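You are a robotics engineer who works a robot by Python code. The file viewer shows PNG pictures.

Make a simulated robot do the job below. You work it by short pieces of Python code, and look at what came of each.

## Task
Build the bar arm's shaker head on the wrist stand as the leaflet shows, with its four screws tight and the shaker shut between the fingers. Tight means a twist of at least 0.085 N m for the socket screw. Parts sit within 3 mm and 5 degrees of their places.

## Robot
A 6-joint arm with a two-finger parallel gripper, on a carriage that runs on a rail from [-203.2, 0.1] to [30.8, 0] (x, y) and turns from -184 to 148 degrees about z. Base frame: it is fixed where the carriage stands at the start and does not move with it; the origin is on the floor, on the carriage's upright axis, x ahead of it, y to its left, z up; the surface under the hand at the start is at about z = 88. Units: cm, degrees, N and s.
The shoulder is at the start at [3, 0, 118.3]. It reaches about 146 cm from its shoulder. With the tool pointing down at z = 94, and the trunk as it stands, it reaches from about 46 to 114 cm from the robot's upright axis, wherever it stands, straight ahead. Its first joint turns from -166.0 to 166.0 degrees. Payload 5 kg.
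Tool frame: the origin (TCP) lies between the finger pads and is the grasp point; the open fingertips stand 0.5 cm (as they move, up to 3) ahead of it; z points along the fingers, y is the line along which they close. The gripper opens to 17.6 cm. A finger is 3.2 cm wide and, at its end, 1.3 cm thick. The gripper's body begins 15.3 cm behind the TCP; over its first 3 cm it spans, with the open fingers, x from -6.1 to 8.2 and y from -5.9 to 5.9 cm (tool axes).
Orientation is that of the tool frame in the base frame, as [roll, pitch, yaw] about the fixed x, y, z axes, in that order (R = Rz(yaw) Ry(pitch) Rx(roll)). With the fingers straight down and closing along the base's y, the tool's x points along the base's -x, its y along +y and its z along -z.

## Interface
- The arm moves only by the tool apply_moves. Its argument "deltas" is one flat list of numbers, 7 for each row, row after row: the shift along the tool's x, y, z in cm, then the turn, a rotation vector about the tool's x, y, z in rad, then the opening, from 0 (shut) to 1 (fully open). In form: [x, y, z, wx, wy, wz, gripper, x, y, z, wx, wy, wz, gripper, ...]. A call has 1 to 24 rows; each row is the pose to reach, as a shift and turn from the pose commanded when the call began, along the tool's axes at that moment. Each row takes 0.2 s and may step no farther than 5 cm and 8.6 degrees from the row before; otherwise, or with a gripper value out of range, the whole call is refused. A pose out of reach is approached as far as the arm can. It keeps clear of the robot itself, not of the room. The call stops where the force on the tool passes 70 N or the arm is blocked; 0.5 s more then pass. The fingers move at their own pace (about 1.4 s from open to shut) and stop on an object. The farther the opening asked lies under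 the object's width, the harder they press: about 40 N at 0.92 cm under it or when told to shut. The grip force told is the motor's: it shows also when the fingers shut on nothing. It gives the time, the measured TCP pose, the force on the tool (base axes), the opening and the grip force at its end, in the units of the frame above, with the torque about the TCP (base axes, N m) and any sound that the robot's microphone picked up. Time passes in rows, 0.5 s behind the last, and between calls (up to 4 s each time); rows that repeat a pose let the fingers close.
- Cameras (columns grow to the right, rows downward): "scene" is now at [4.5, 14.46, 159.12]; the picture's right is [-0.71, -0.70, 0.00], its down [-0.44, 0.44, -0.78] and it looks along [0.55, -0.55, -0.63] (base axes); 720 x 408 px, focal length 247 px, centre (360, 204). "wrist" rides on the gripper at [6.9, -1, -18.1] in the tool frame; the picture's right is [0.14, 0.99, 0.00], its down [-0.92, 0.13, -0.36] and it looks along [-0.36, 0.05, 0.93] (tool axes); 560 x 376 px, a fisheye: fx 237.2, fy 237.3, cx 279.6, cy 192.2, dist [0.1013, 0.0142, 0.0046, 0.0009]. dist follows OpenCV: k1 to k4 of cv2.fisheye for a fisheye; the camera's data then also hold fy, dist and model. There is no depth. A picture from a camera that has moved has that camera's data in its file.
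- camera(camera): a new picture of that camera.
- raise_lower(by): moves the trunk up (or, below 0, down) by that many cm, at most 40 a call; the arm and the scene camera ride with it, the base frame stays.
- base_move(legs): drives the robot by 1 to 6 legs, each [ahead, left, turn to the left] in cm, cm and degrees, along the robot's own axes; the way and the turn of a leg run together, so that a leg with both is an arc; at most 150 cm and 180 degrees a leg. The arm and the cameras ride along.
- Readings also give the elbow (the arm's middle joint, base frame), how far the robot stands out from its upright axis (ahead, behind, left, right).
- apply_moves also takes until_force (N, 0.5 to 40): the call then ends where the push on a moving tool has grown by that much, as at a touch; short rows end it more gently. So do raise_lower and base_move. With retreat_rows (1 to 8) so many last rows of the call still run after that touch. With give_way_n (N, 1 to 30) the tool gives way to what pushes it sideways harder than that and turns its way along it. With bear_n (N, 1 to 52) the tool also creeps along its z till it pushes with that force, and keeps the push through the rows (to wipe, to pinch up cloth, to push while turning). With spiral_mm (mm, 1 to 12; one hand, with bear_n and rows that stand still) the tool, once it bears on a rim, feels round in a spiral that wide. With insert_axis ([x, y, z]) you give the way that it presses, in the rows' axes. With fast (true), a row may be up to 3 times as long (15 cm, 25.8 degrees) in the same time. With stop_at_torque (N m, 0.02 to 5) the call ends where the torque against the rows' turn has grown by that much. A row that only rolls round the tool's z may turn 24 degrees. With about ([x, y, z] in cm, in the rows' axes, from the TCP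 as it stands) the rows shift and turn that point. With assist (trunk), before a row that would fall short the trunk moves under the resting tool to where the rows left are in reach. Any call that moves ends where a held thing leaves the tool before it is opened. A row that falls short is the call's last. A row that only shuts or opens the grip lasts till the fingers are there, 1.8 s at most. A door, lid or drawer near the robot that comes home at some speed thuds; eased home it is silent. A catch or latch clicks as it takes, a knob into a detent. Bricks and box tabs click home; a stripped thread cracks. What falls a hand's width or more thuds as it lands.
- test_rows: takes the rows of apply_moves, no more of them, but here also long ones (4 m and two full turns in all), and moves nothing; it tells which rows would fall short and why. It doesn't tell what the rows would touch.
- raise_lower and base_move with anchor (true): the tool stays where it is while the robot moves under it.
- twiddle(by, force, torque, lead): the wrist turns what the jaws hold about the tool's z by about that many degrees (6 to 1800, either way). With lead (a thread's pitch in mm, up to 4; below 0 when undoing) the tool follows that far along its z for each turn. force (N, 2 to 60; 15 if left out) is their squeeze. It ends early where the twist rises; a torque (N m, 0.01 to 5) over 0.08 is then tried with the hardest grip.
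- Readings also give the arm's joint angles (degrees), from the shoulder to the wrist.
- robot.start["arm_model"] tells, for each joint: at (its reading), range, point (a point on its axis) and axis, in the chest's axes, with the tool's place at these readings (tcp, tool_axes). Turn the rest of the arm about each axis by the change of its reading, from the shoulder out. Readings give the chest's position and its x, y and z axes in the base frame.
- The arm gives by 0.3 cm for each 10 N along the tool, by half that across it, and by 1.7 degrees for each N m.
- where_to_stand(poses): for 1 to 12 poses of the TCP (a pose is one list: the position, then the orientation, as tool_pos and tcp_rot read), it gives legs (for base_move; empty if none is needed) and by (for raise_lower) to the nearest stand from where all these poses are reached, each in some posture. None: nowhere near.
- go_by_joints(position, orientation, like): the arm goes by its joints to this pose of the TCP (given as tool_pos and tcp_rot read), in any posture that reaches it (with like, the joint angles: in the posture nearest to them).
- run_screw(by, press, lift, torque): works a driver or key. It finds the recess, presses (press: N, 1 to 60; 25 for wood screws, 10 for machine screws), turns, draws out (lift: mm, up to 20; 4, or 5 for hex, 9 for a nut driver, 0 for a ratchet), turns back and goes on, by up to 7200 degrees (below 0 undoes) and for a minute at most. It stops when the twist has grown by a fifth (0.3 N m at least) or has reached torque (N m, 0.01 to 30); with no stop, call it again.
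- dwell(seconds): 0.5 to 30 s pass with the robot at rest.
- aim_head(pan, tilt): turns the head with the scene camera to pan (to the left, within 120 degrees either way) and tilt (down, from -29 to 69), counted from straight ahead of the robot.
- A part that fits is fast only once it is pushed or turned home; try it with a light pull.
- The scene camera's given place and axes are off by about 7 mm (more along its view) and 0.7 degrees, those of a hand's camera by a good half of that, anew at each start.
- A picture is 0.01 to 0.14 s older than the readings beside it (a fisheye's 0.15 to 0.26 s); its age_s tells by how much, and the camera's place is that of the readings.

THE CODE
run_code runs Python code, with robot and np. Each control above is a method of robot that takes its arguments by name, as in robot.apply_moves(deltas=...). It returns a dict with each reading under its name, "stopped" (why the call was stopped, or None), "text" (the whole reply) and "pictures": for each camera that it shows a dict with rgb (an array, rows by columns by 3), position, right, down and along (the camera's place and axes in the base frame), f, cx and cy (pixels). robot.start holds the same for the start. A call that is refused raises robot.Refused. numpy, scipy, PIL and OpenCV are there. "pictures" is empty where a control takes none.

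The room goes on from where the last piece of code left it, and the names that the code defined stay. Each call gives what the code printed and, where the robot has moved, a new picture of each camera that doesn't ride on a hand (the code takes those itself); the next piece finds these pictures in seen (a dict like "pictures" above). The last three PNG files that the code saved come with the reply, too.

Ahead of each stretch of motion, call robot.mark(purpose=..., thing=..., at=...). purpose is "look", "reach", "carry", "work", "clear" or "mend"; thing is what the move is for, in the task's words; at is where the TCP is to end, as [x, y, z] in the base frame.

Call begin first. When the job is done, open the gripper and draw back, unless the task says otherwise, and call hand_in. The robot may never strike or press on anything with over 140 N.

Request:
begin()

```text
The code runs in /workdir/runs/start0.
time: 0.0
tool_pos: [57.47, -63.44, 123.44]
tcp_rot: [-179.9, 0.0, 180.0]
ft_force: [0.3, 0.0, 0.6]
moment: [-0.01, 0.02, 0.0]
width: 17.61
gripper_force: 0.1
joint angles: [49.4, 32.3, 0.0, 80.5, 0.0, 67.2, -49.4]
elbow: [28.03, -29.35, 171.02]
trunk travel left (down, up): [-15.0, 20.0]
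robot x, y, heading: [-0.06, -0.11, -0.1]
stands out: [64.1, 226.2, 35.3, 75.5]
chest position: [-0.02, -0.07, 118.34]
chest axes: [[1.0, 0.0, 0.0], [0.0, 1.0, 0.0], [0.0, 0.0, 1.0]]
head pan, tilt: [-45.2, 38.7]
at 0 s; pictures: scene
```

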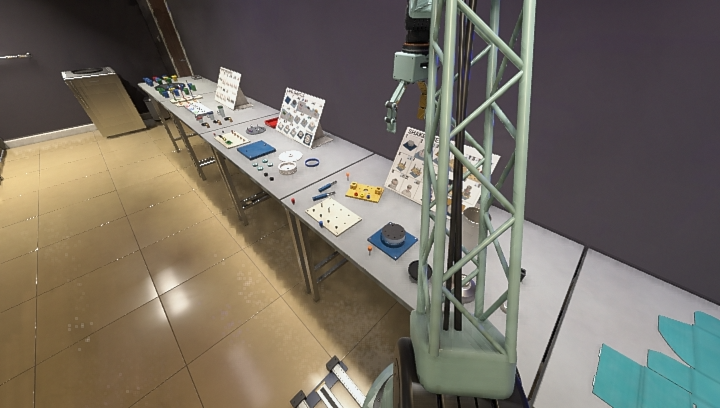

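```python
import numpy as np, cv2, json
from PIL import Image
print({k:v for k,v in robot.start.items() if k not in('pictures',)})
r=robot.camera(camera='wrist')
print(r['text'])
p=r['pictures']['wrist']
print({k:v for k,v in p.items() if k!='rgb'})
Image.fromarray(p['rgb']).resize((1120,752),Image.LANCZOS).save('w0.png')
s=robot.start['pictures']['scene']
print({k:v for k,v in s.items() if k!='rgb'})
Image.fromarray(s['rgb'][100:330,280:560]).resize((1400,1150),Image.LANCZOS).save('s0.png')
```

```text
{'stopped': None, 'text': 'time: 0.0\ntool_pos: [57.47, -63.44, 123.44]\ntcp_rot: [-179.9, 0.0, 180.0]\nft_force: [0.3, 0.0, 0.6]\nmoment: [-0.01, 0.02, 0.0]\nwidth: 17.61\ngripper_force: 0.1\njoint angles: [49.4, 32.3, 0.0, 80.5, 0.0, 67.2, -49.4]\nelbow: [28.03, -29.35, 171.02]\ntrunk travel left (down, up): [-15.0, 20.0]\nrobot x, y, heading: [-0.06, -0.11, -0.1]\nstands out: [64.1, 226.2, 35.3, 75.5]\nchest position: [-0.02, -0.07, 118.34]\nchest axes: [[1.0, 0.0, 0.0], [0.0, 1.0, 0.0], [0.0, 0.0, 1.0]]\nhead pan, tilt: [-45.2, 38.7]', 'time': 0.0, 'tool_pos': [57.47, -63.44, 123.44], 'tcp_rot': [-179.9, 0.0, 180.0], 'ft_force': [0.3, 0.0, 0.6], 'moment': [-0.01, 0.02, 0.0], 'width': 17.61, 'gripper_force': 0.1, 'joint angles': [49.4, 32.3, 0.0, 80.5, 0.0, 67.2, -49.4], 'elbow': [28.03, -29.35, 171.02], 'trunk travel left (down, up)': [-15.0, 20.0], 'robot x, y, heading': [-0.06, -0.11, -0.1], 'stands out': [64.1, 226.2, 35.3, 75.5], 'chest position': [-0.02, -0.07, 118.34], 'chest axes': [[1.0, 0.0, 0.0], [0.0, 1.0, 0.0], [0.0, 0.0, 1.0]], 'head pan, tilt': [-45.2, 38.7], 'arm_model': {'at': [49.4, 32.25, 0.0, 80.52, 0.0, 67.23, -49.4], 'range': [[-164.0, 164.0], [-84.0, 118.0], [0.0, 0.0], [2.0, 147.0], [-164.0, 164.0], [-115.0, 115.0], [-172.0, 172.0]], 'point': [[3.0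, 0.0, -17.8], [3.0, 0.0, 0.0], [9.77, -7.9, 16.48], [28.04, -29.21, 52.53], [38.21, -41.07, 50.85], [57.4, -63.46, 38.47], [57.4, -63.46, 31.47]], 'axis': [[0.0, 0.0, -1.0], [0.7592, 0.6508, 0.0], [0.0, 0.0, 0.0], [0.7592, 0.6508, 0.0], [0.6001, -0.7, -0.3872], [0.7592, 0.6508, 0.0], [-0.0001, 0.0001, -1.0]], 'slides': [False, False, False, False, False, False, False], 'tcp': [57.4, -63.46, 5.17], 'tool_axes': [[-1.0, -0.0001, 0.0001], [-0.0001, 1.0, 0.0001], [-0.0001, 0.0001, -1.0]]}}
taken
{'position': array([ 50.57, -64.43, 141.54]), 'right': array([-0.1391,  0.9903, -0.0012]), 'down': array([0.9227, 0.13  , 0.363 ]), 'along': array([ 0.3596,  0.0493, -0.9318]), 'f': 237.2, 'cx': 279.6, 'cy': 192.2, 'fy': 237.3, 'dist': array([0.1013, 0.0142, 0.0046, 0.0009]), 'model': 'fisheye', 'age_s': 0.238}
{'position': array([  4.5 ,  14.46, 159.12]), 'right': array([-0.7096, -0.7046,  0.    ]), 'down': array([-0.4405,  0.4435, -0.7806]), 'along': array([ 0.55  , -0.5539, -0.6251]), 'f': 246.7, 'cx': 360.0, 'cy': 204.0, 'age_s': 0.021}
at 0 s; pictures: w0.png, s0.png
```

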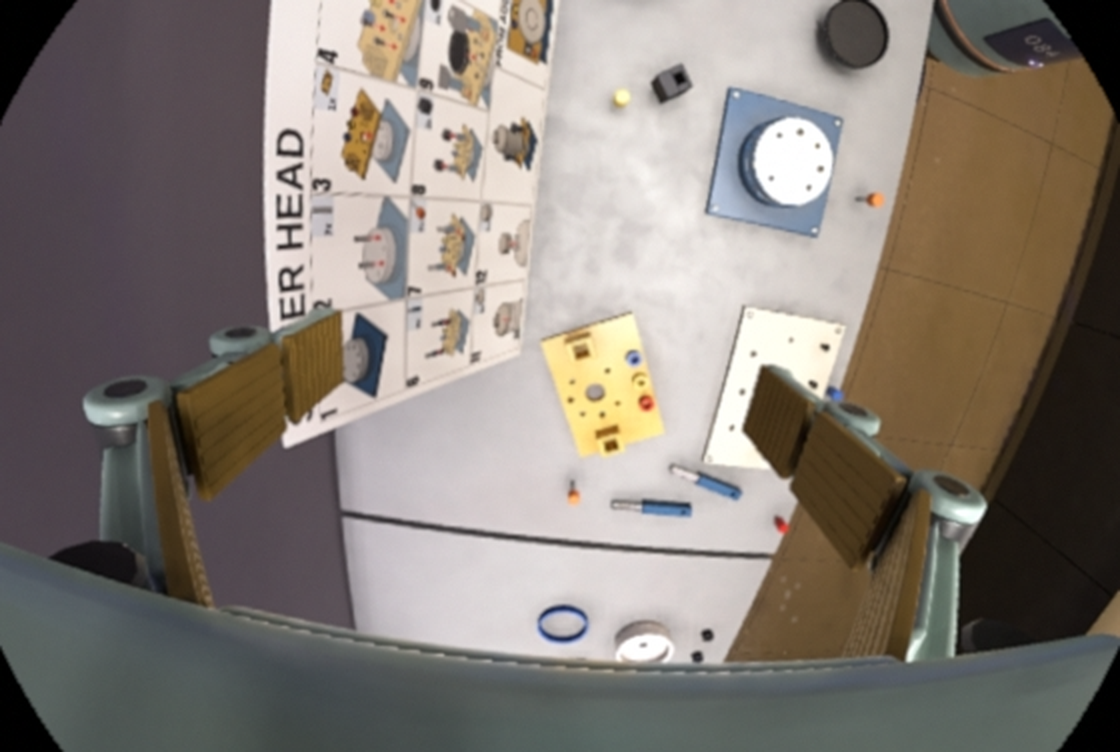

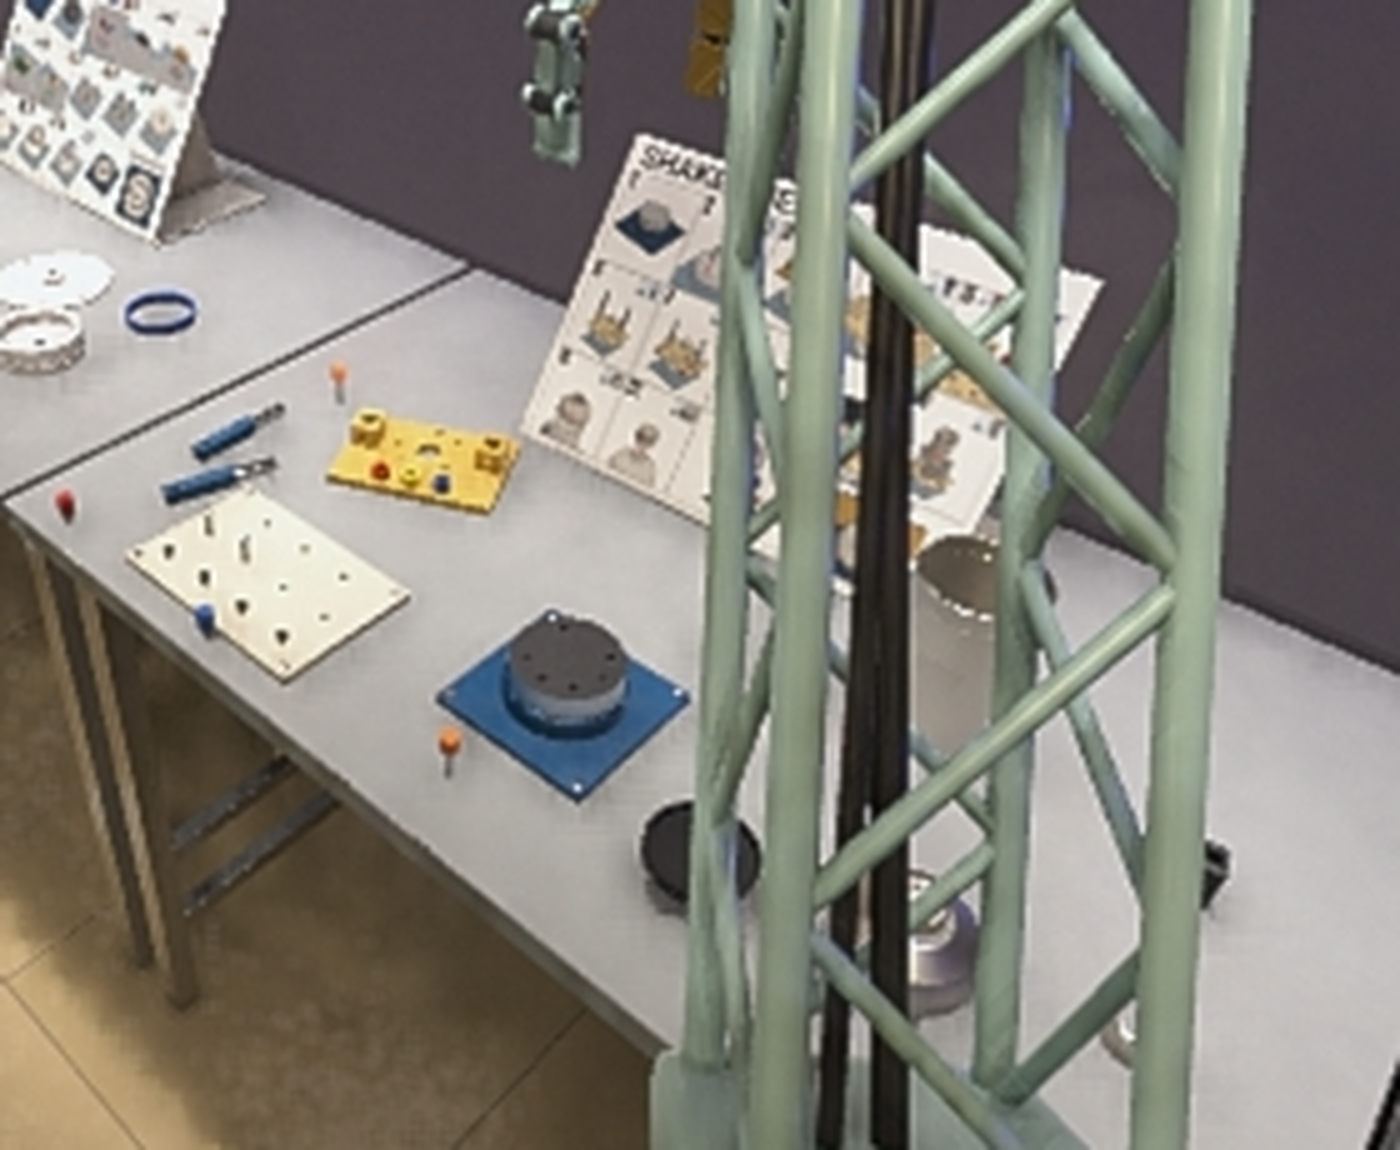

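```python
from scipy.spatial.transform import Rotation as Rot
from PIL import ImageDraw
def axes(p): return np.array([p['right'],p['down'],p['along']],float).T
def proj(p,P):
    P=np.asarray(P,float); sh=P.shape[:-1]
    c=(P.reshape(-1,3)-np.asarray(p['position']))@axes(p)
    if p.get('model')=='fisheye':
        rr=np.hypot(c[:,0],c[:,1])+1e-12; th=np.arctan2(rr,c[:,2]); k=p['dist']
        td=th*(1+k[0]*th**2+k[1]*th**4+k[2]*th**6+k[3]*th**8)
        u=p['f']*td*c[:,0]/rr+p['cx']; v=p['fy']*td*c[:,1]/rr+p['cy']
    else:
        z=np.maximum(c[:,2],1e-6)
        u=p['f']*c[:,0]/z+p['cx']; v=p['f']*c[:,1]/z+p['cy']
    return np.stack([u,v],-1).reshape(*sh,2)
def ray(p,u,v):
    if p.get('model')=='fisheye':
        x=(u-p['cx'])/p['f']; y=(v-p['cy'])/p['fy']; td=np.hypot(x,y)+1e-12; k=p['dist']; th=td
        for _ in range(20):
            g=th*(1+k[0]*th**2+k[1]*th**4+k[2]*th**6+k[3]*th**8)-td
            th-=g/(1+3*k[0]*th**2+5*k[1]*th**4+7*k[2]*th**6+9*k[3]*th**8)
        d=np.array([np.sin(th)*x/td,np.sin(th)*y/td,np.cos(th)])
    else:
        d=np.array([(u-p['cx'])/p['f'],(v-p['cy'])/p['f'],1.])
    d=axes(p)@d
    return d/np.linalg.norm(d)
def hit(p,u,v,z):
    d=ray(p,u,v); o=np.asarray(p['position']); return o+d*(z-o[2])/d[2]
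def tri(obs):
    A=np.zeros((3,3)); b=np.zeros(3)
    for p,u,v in obs:
        d=ray(p,u,v); M=np.eye(3)-np.outer(d,d); A+=M; b+=M@np.asarray(p['position'])
    X=np.linalg.solve(A,b)
    return X,[np.round(proj(p,X)-[u,v],1) for p,u,v in obs]
def remap(p,P,img=None):
    uv=proj(p,P).astype(np.float32)
    return cv2.remap(p['rgb'] if img is None else img,uv[...,0],uv[...,1],cv2.INTER_CUBIC)
def top(p,x0,x1,y0,y1,z,s,grid=5,name=None,img=None):
    # picture: right = +x, up = +y
    xs=x0+(np.arange(int((x1-x0)*s))+.5)/s; ys=y1-(np.arange(int((y1-y0)*s))+.5)/s
    X,Y=np.meshgrid(xs,ys); im=Image.fromarray(remap(p,np.stack([X,Y,np.full_like(X,z)],-1),img))
    if grid:
        d=ImageDraw.Draw(im)
        for x in np.arange(np.ceil(x0/grid)*grid,x1,grid):
            d.text(((x-x0)*s+2,2),'%g'%x,fill=(255,0,0))
            for y in np.arange(np.ceil(y0/grid)*grid,y1,grid):
                a,b=(x-x0)*s,(y1-y)*s
                d.line([a-3,b,a+3,b],fill=(255,0,0)); d.line([a,b-3,a,b+3],fill=(255,0,0))
        for y in np.arange(np.ceil(y0/grid)*grid,y1,grid): d.text((2,(y1-y)*s+2),'%g'%y,fill=(255,0,0))
    if name: im.save(name)
    return im
def crop(p,u0,v0,u1,v1,s,name=None,grid=10,img=None):
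    im=Image.fromarray((p['rgb'] if img is None else img)[v0:v1,u0:u1]).resize(((u1-u0)*s,(v1-v0)*s),Image.BICUBIC)
    if grid:
        d=ImageDraw.Draw(im)
        for u in range(int(np.ceil(u0/grid)*grid),u1,grid):
            a=(u-u0+.5)*s; d.line([a,0,a,6],fill=(255,0,0)); d.text((a+2,4),str(u),fill=(255,0,0))
        for v in range(int(np.ceil(v0/grid)*grid),v1,grid):
            a=(v-v0+.5)*s; d.line([0,a,6,a],fill=(255,0,0)); d.text((7,a-5),str(v),fill=(255,0,0))
    if name: im.save(name)
    return im
W0=p; S0=s
top(W0,20,90,-100,-25,88,14,name='a.png')
top(S0,-10,90,-100,-25,88,12,name='b.png')
crop(W0,120,0,290,230,6,'c.png')
```

```text
at 0 s; pictures: a.png, b.png, c.png
```

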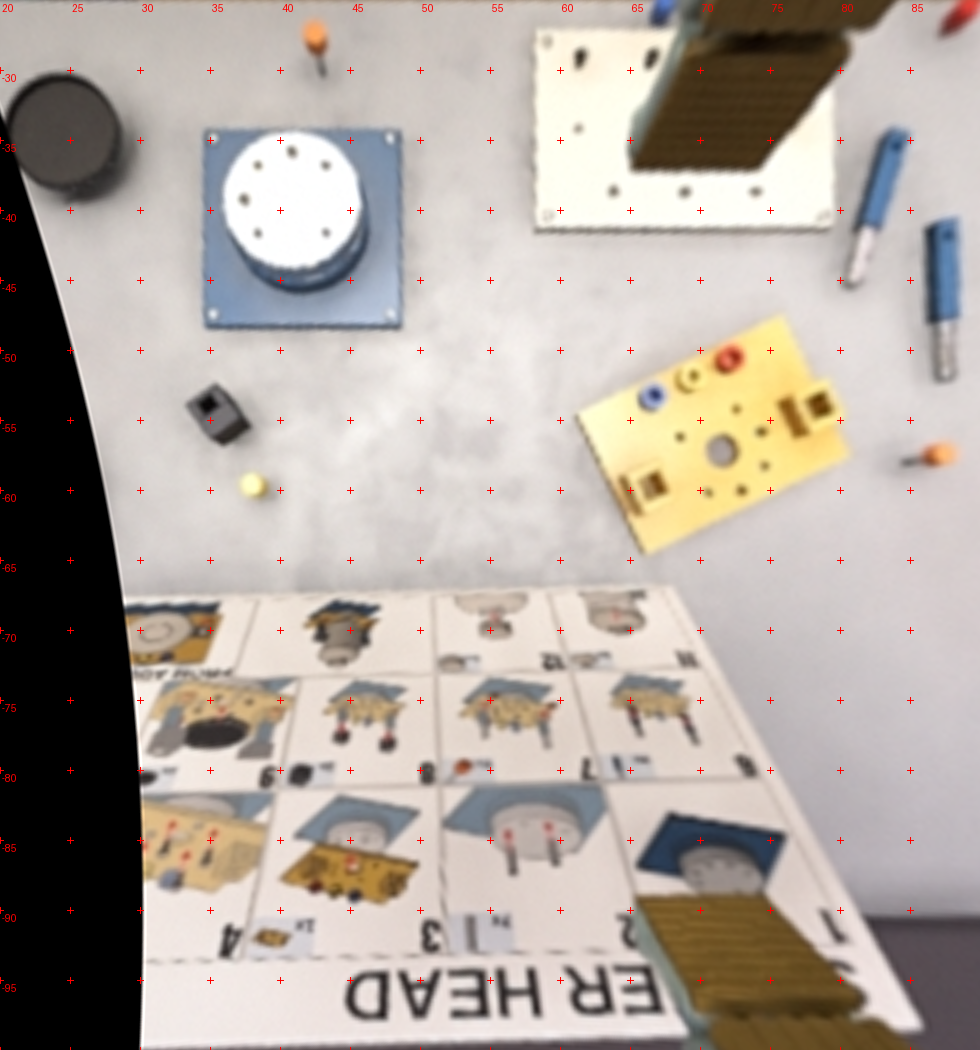

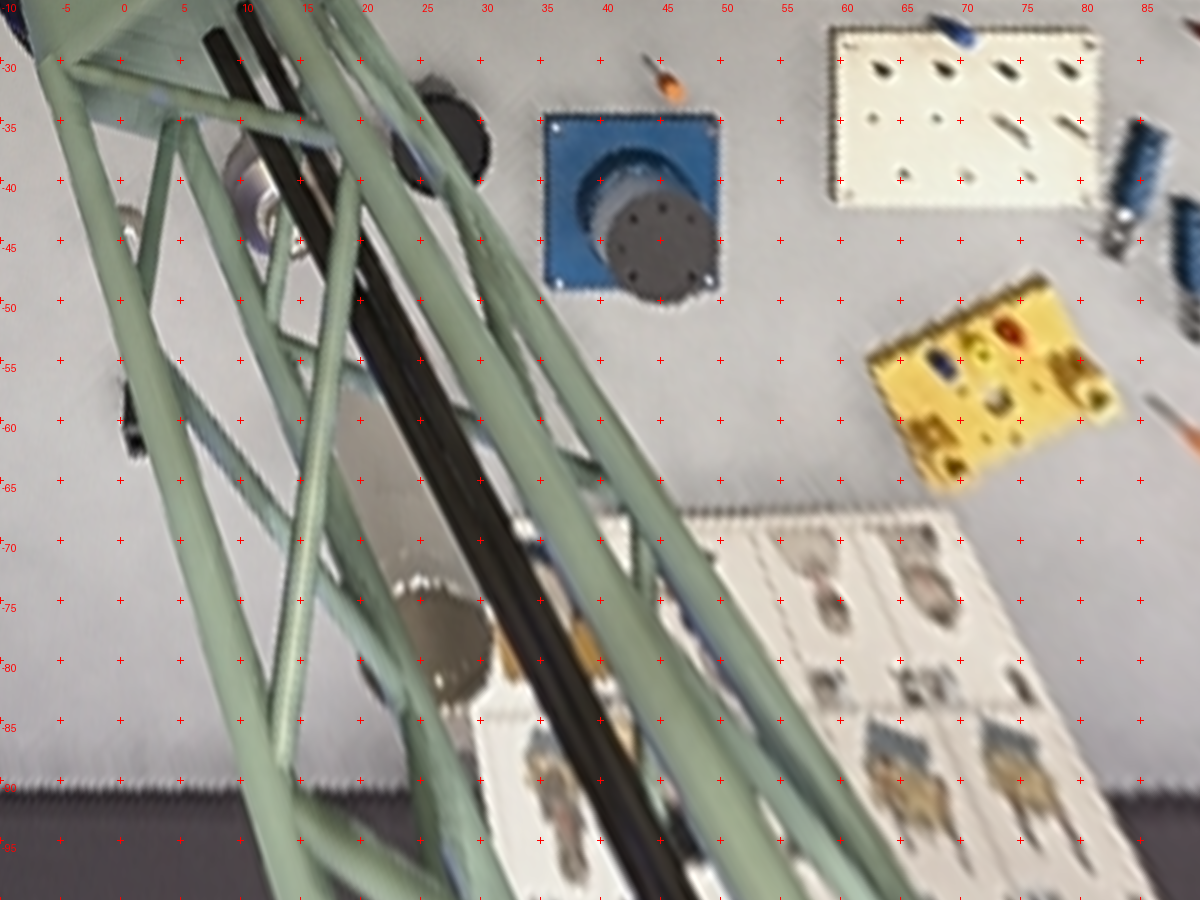

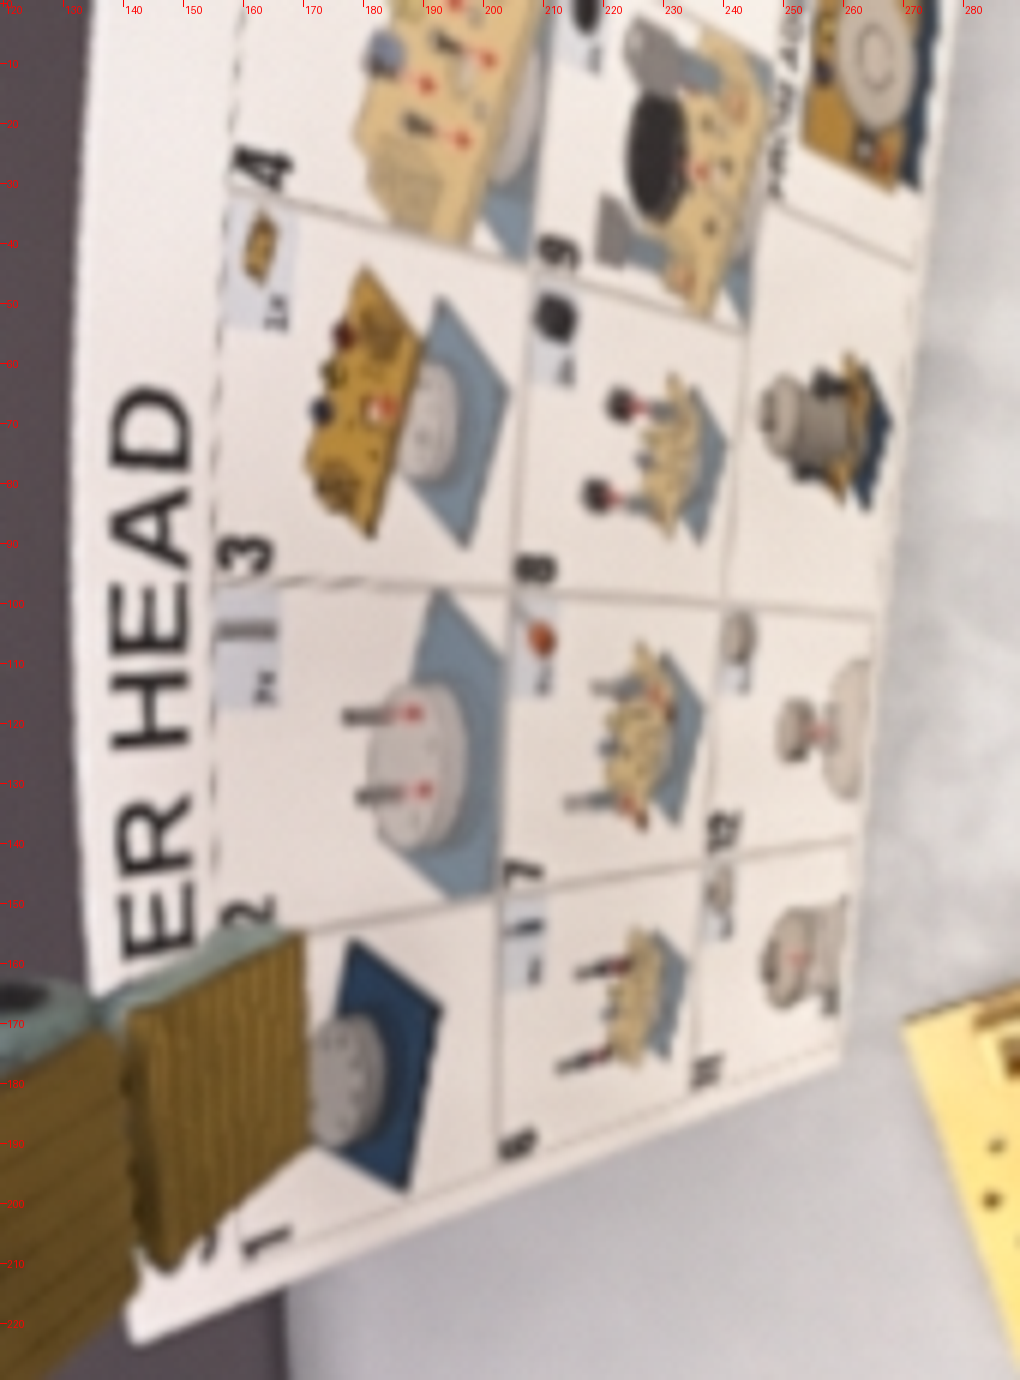

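```python
print(tri([(S0,407.7,126.5),(W0,142,223)]))
print(tri([(S0,384,186),(W0,260,176)]))
print(hit(S0,500.6,156,115))
# stand top holes
crop(S0,360,210,430,270,14,'a.png'); crop(W0,345,35,450,125,10,'b.png')
crop(S0,400,190,545,330,8,'c.png')
```

```text
(array([ 67.81948938, -80.97213307, 115.40696163]), [array([0.2, 0.1]), array([0.2, 0.6])])
(array([ 67.76510589, -66.62687855,  88.79490658]), [array([0.4, 0.2]), array([0.3, 0.9])])
[ 26.0639969 -82.6669151 115.       ]
at 0 s; pictures: a.png, b.png, c.png
```

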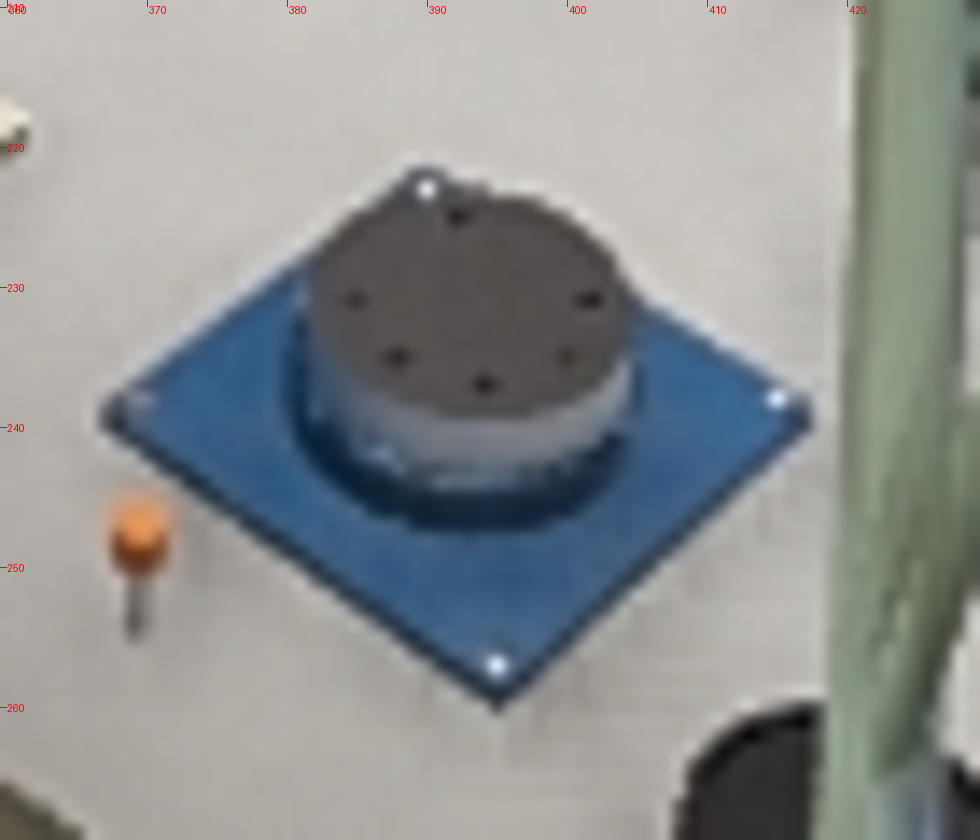

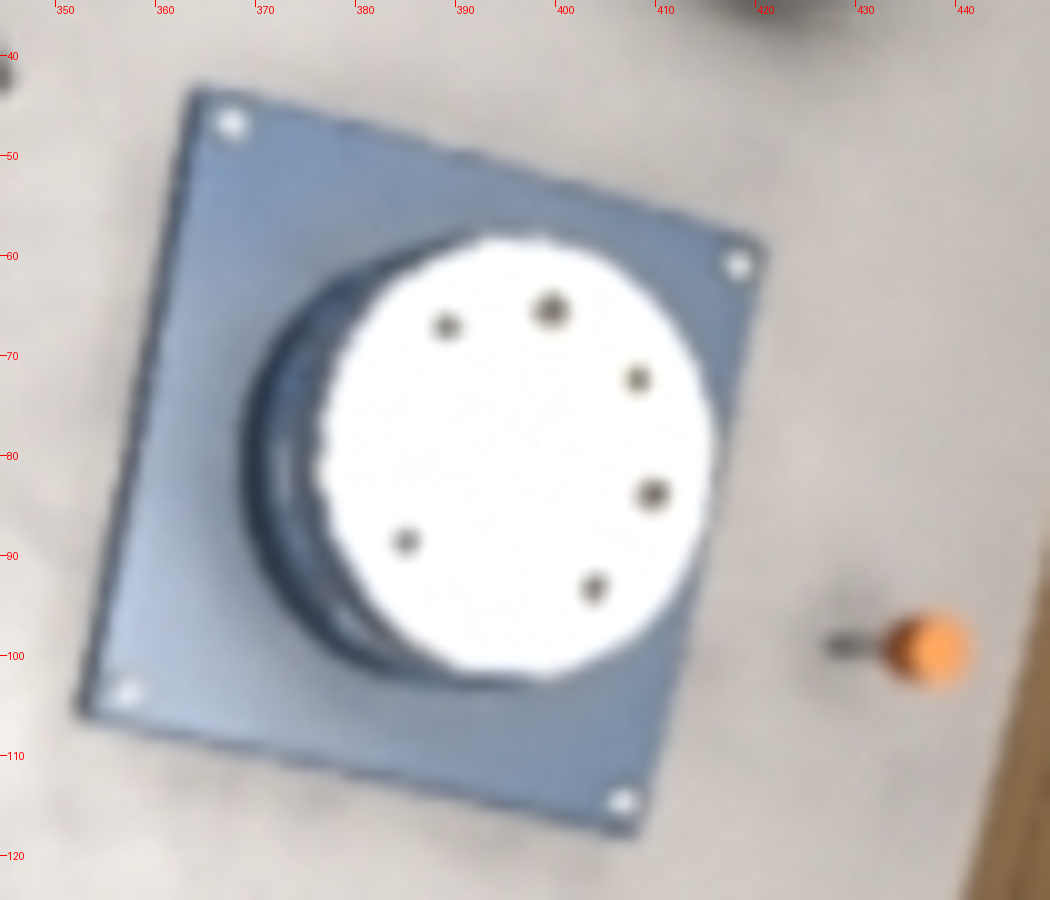

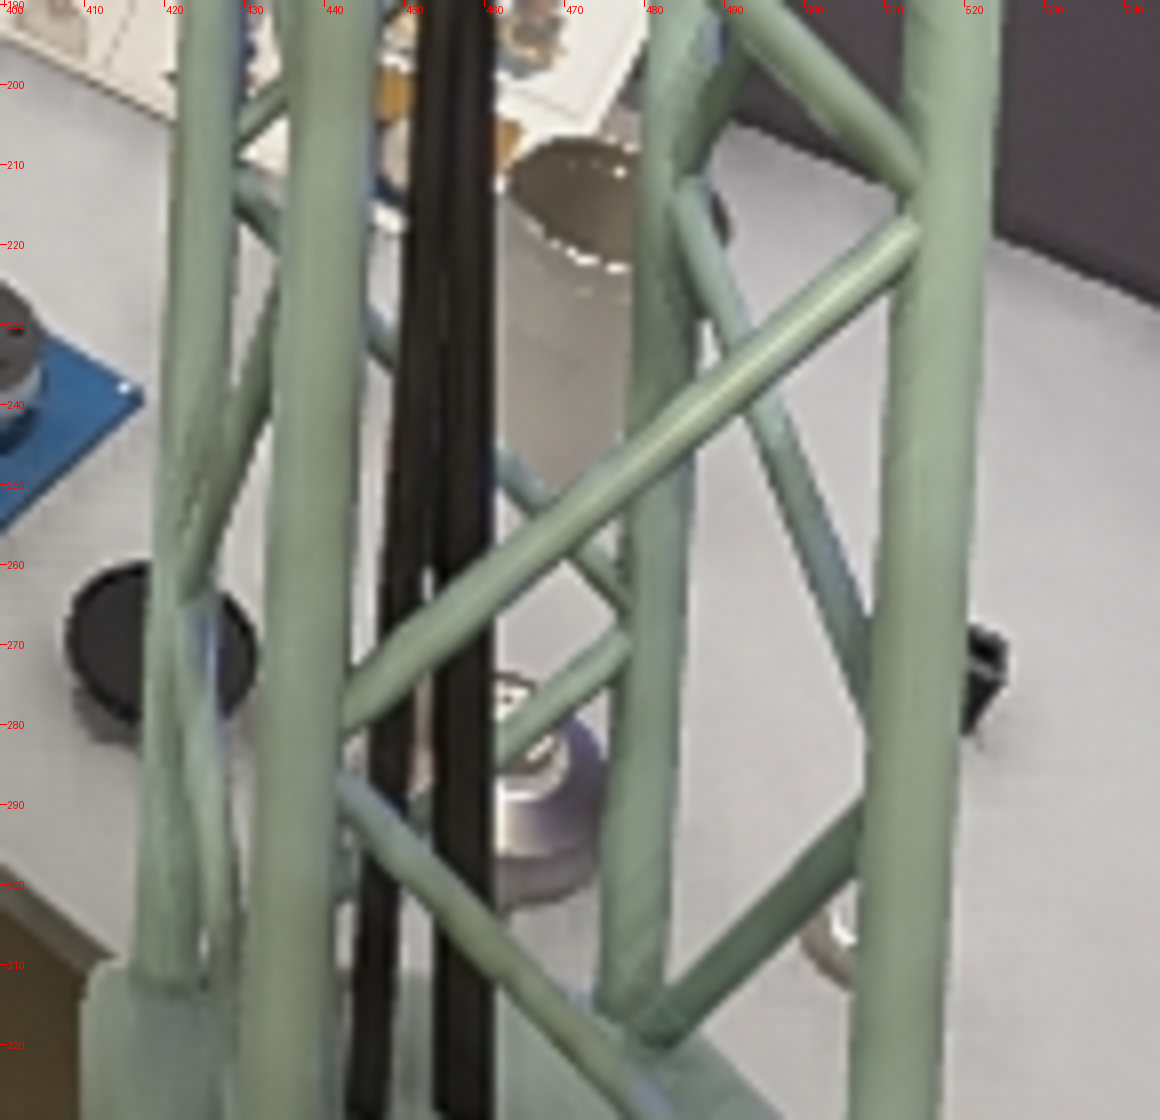

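```python
from scipy.interpolate import CubicSpline, PchipInterpolator
from scipy.spatial.transform import Slerp
ST={'r':robot.start}
def pose(r=None):
    r=r or ST['r']; return np.array(r['tool_pos'],float),Rot.from_euler('xyz',r['tcp_rot'],degrees=True).as_matrix()
def brief(r):
    print('t',r.get('time'),'pos',r.get('tool_pos'),'rot',r.get('tcp_rot'),'F',r.get('ft_force'),'M',r.get('moment'),'w',r.get('width'),'gf',r.get('gripper_force'),'J',r.get('joint angles'),'stop:',r.get('stopped'))
    known=('time','tool_pos','tcp_rot','ft_force','moment','width','gripper_force','joint angles','elbow','trunk travel','robot x','stands out','chest','head pan')
    for l in r['text'].split('\n'):
        if not l.startswith(known): print('  >',l)
def upd(r,q=False):
    if 'tool_pos' in r: ST['r']=r
    if not q: brief(r)
    return r
def Rd(yaw,tilt=0,roll=0):
    # tool down, tool x towards azimuth yaw; tilt>0 swings the fingers towards tool +x
    a=np.radians(yaw); x=np.array([np.cos(a),np.sin(a),0]); z=np.array([0,0,-1.]); y=np.cross(z,x)
    return np.array([x,y,z]).T@Rot.from_euler('y',tilt,degrees=True).as_matrix()@Rot.from_euler('x',roll,degrees=True).as_matrix()
G={'g':1.0}
def rows_from(poses,base=None):
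    p0,R0=base or pose(); out=[]
    for p_,R_,g in poses:
        out+=list(R0.T@(np.asarray(p_)-p0))+list(Rot.from_matrix(R0.T@R_).as_rotvec())+[float(np.clip(g,0,1))]
    return [float(v) for v in out]
def plan(wps,step=4.0,ang=7.5,minrows=1,start=None,blend=4.0):
    # wps: list of (pos,R,g); rounded corners, eased ends
    p0,R0=start or pose(); P=[p0]+[np.array(w[0],float) for w in wps]; Rs=[R0]+[w[1] for w in wps]; gs=[G['g']]+[w[2] for w in wps]
    L=[max(np.linalg.norm(P[i+1]-P[i])/step,np.degrees(Rot.from_matrix(Rs[i].T@Rs[i+1]).magnitude())/ang,1e-3) for i in range(len(wps))]
    T=np.concatenate([[0],np.cumsum(L)]); P=np.array(P); sl=Slerp(T,Rot.from_matrix(np.array(Rs)))
    def pos(t):
        q=np.array([np.interp(t,T,P[:,k]) for k in range(3)])
        for i in range(1,len(T)-1):
            h=min(blend/step,L[i-1]/2,L[i]/2)
            if abs(t-T[i])<h:
                a=P[i]+(P[i-1]-P[i])*h/L[i-1]; b=P[i]+(P[i+1]-P[i])*h/L[i]; u=(t-T[i]+h)/(2*h)
                q=(1-u)**2*a+2*u*(1-u)*P[i]+u*u*b
        return q
    n=max(minrows,int(np.ceil(T[-1]))+(1 if T[-1]>1.5 else 0))
    w=np.ones(n)
    if n>=3: w[0]=w[-1]=.5
    ts=np.minimum(np.cumsum(w)/w.sum()*T[-1],T[-1])
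    return [(pos(t),sl(t).as_matrix(),np.interp(t,T,gs)) for t in ts]
def run(poses,q=False,**kw):
    r=None; base=pose()
    k=int(np.ceil(len(poses)/24)); m=int(np.ceil(len(poses)/k))
    for i in range(0,len(poses),m):
        ch=poses[i:i+m]
        r=upd(robot.apply_moves(deltas=rows_from(ch,base),**kw),q=True); G['g']=float(ch[-1][2])
        base=(np.array(ch[-1][0]),ch[-1][1])
        if r['stopped']: break
    if not q: brief(r)
    return r
def test(poses):
    idx=np.unique(np.linspace(0,len(poses)-1,min(24,len(poses))).astype(int))
    r=robot.test_rows(deltas=rows_from([poses[i] for i in idx])); print(r['text']); return r
def snap(n=1,cam='wrist'):
    ps=[robot.camera(camera=cam)['pictures'][cam] for _ in range(n)]
    p=dict(ps[-1]); p['rgb']=np.clip(np.mean([q['rgb'].astype(float) for q in ps],0)+.5,0,255).astype(np.uint8)
    p['tcp']=pose(); return p
def show(p,name='w.png',s=2):
    Image.fromarray(p['rgb']).resize((p['rgb'].shape[1]*s,p['rgb'].shape[0]*s),Image.BICUBIC).save(name)
Rl=Rd(-90,55)
pl=plan([((52,-60,113),Rd(-130,25),1),((46,-64.5,101.5),Rl,1)])
print(len(pl)); test(pl)
```

```text
16
every row is in reach
at 0 s; pictures: scene
```

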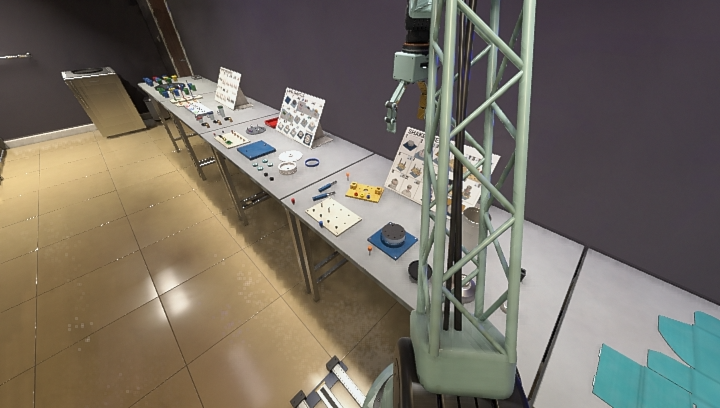

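```python
p0,R0=pose(robot.start)
CP=R0.T@(W0['position']-p0); CA=R0.T@axes(W0)
print(CP,CA)
def vcam(pos,R):
    A=R@CA; v=dict(W0); v.update(position=np.array(pos)+R@CP,right=A[:,0],down=A[:,1],along=A[:,2]); return v
LO=np.array([67.8,-81,115.4]); LU=np.array([-42.3,0,0.]); LV=np.array([0,14.4,-26.9])
ims=[]
for pos,R in [((46,-64.5,101.5),Rl),((46,-63,98),Rd(-90,55)),((46,-61,100),Rd(-90,48)),((46,-63,99),Rd(-90,45))]:
    v=vcam(pos,R); im=Image.fromarray(W0['rgb'].copy()); d=ImageDraw.Draw(im)
    for a in np.linspace(0,1,6): d.line([tuple(x) for x in proj(v,[LO+a*LU+b*LV for b in np.linspace(0,1,12)])],fill=(255,0,0))
    for b in [0,.12,.41,.7,1]: d.line([tuple(x) for x in proj(v,[LO+a*LU+b*LV for a in np.linspace(0,1,12)])],fill=(255,0,0))
    ims.append(np.array(im))
Image.fromarray(np.vstack([np.hstack(ims[:2]),np.hstack(ims[2:])])).save('a.png')
```

```text
[  6.9         -1.02158894 -18.09824456] [[ 1.39100000e-01 -9.22700000e-01 -3.59600000e-01]
 [ 9.90300586e-01  1.29366248e-01  5.09262219e-02]
 [-5.28400508e-04 -3.63226340e-01  9.31712536e-01]]
at 0 s; pictures: a.png
```

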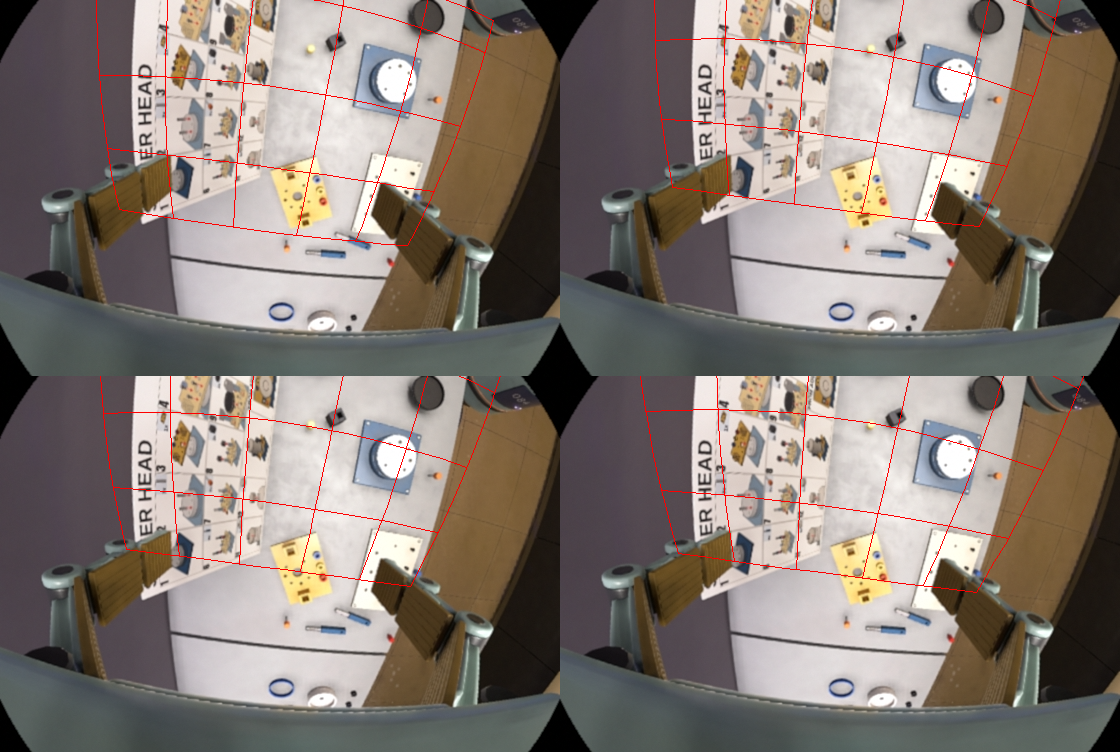

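```python
Rl=Rd(-90,60); tp=(46.5,-64.5,102.5)
v=vcam(tp,Rl); print(np.round([proj(v,LO+a*LU+b*LV) for b in (.12,1) for a in (0,.5,1)]))
pl=plan([((52,-60,113),Rd(-130,28),1),(tp,Rl,1)])
t=test(pl)
if 'every row' in t['text']:
    robot.mark(purpose='look',thing='leaflet',at=list(tp))
    run(pl)
    W1=snap(6); show(W1)
    def leaf(p,a0=0,a1=1,b0=0,b1=1,s=30,name='l.png',img=None):
        A,B=np.meshgrid(np.linspace(a0,a1,int(42.3*s*(a1-a0))),np.linspace(b0,b1,int(30.5*s*(b1-b0))))
        im=Image.fromarray(remap(p,LO+A[...,None]*LU+B[...,None]*LV,img)); im.save(name); return im
    leaf(W1,-.03,1.03,-.03,1.03,34)
```

```text
[[111.  11.]
 [300.  20.]
 [473.  68.]
 [122. 221.]
 [267. 244.]
 [408. 256.]]
every row is in reach
t 3.7 pos [46.49, -64.51, 102.53] rot [-179.5, -59.8, -90.1] F [0.4, 0.7, -0.4] M [0.04, -0.02, 0.03] w 17.61 gf 0.0 J [39.5, 40.0, 0.0, 132.1, -125.8, 54.9, -7.2] stop: None
  > joints allow a turn about the tool's z of: [180.0, -160.0]
at 4 s; pictures: scene, w.png, l.png
```

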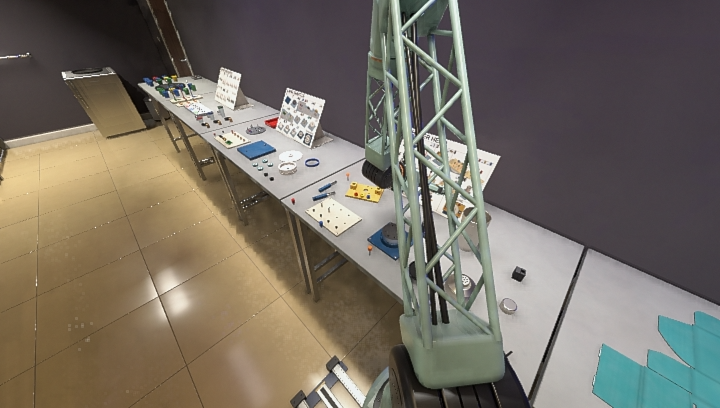

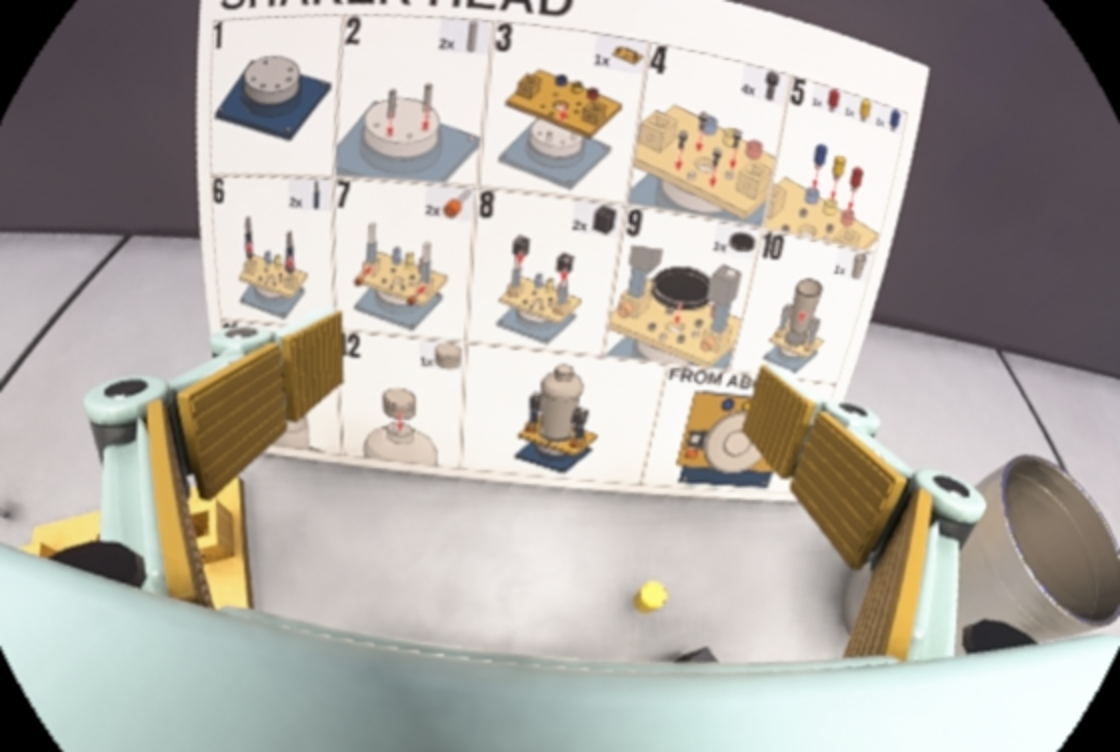

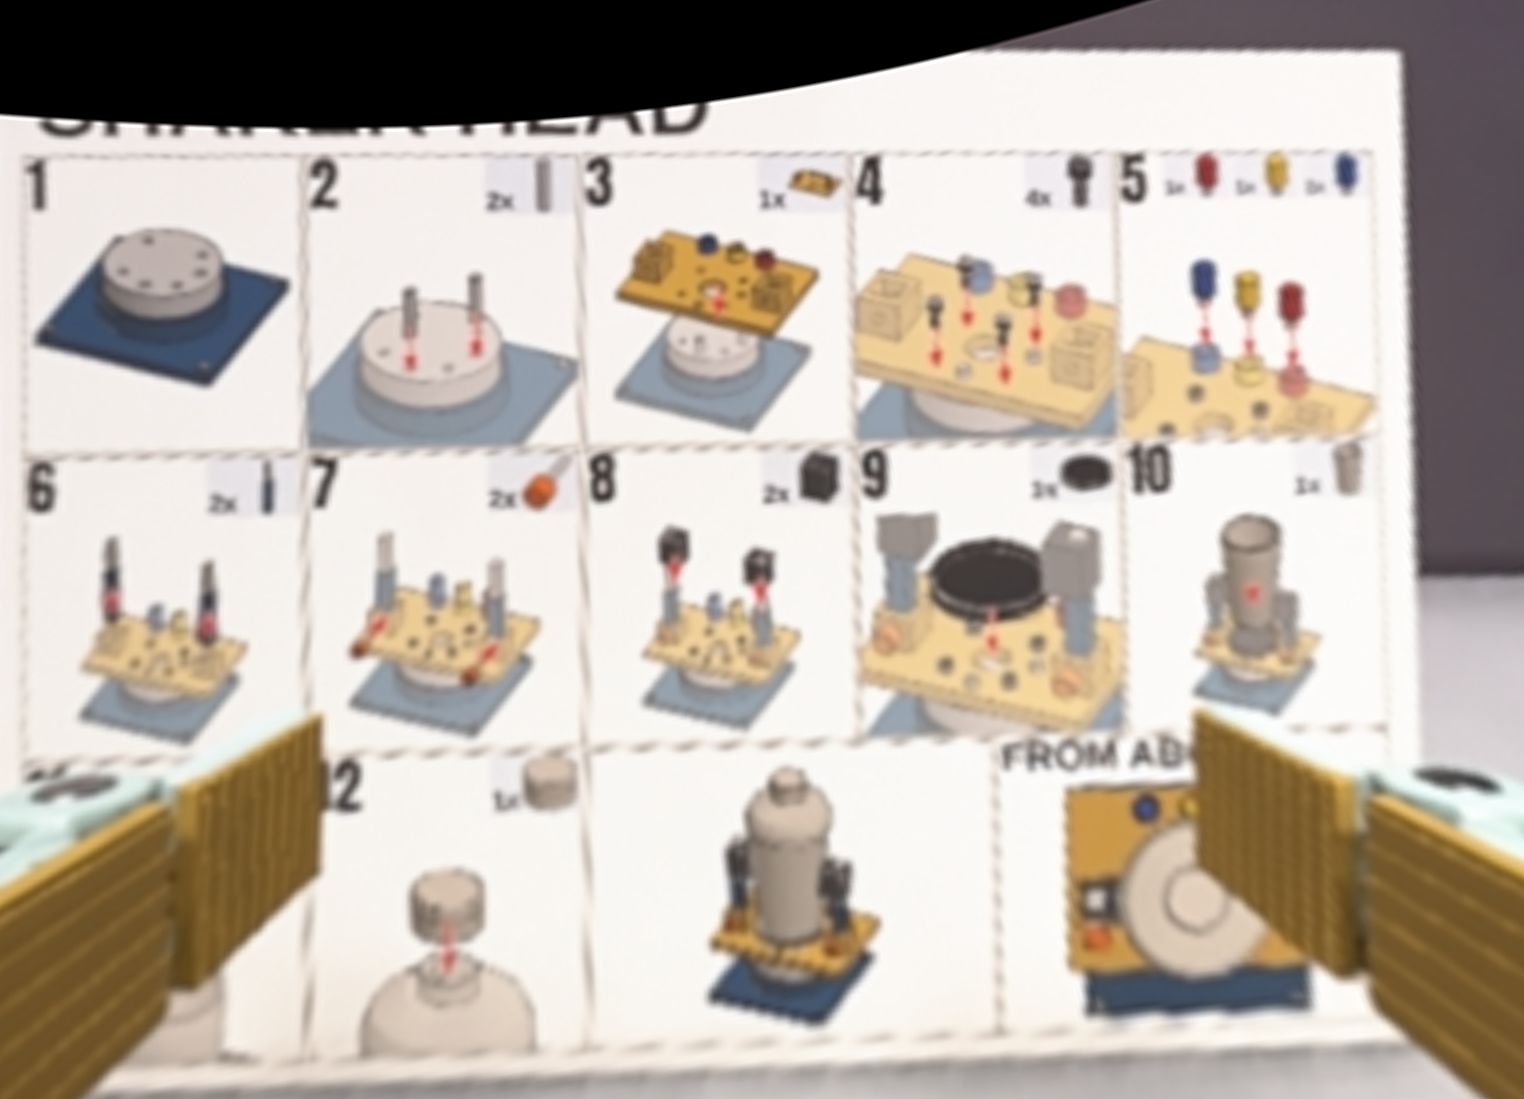

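```python
from scipy.ndimage import gaussian_filter
def avg(n=16,cam='wrist'):
    ps=[robot.camera(camera=cam)['pictures'][cam] for _ in range(n)]
    p=dict(ps[-1]); p['f32']=np.mean([q['rgb'].astype(np.float32) for q in ps],0); p['rgb']=np.clip(p['f32']+.5,0,255).astype(np.uint8); p['tcp']=pose(); return p
def rl(p,sig=0.9,it=25):
    I=p.get('f32',p['rgb']).astype(np.float32)+1; E=I.copy()
    for _ in range(it):
        E*=gaussian_filter(I/(gaussian_filter(E,(sig,sig,0))+1e-6),(sig,sig,0))
    return np.clip(E-1,0,255).astype(np.uint8)
W1=avg(20); D1=rl(W1)
leaf(W1,0.17,.6,.1,.41,80,'a.png',D1)
leaf(W1,0.55,1,.1,.41,80,'b.png',D1)
leaf(W1,-.02,.58,.38,.7,64,'c.png',D1)
```

```text
at 4 s; pictures: a.png, b.png, c.png
```

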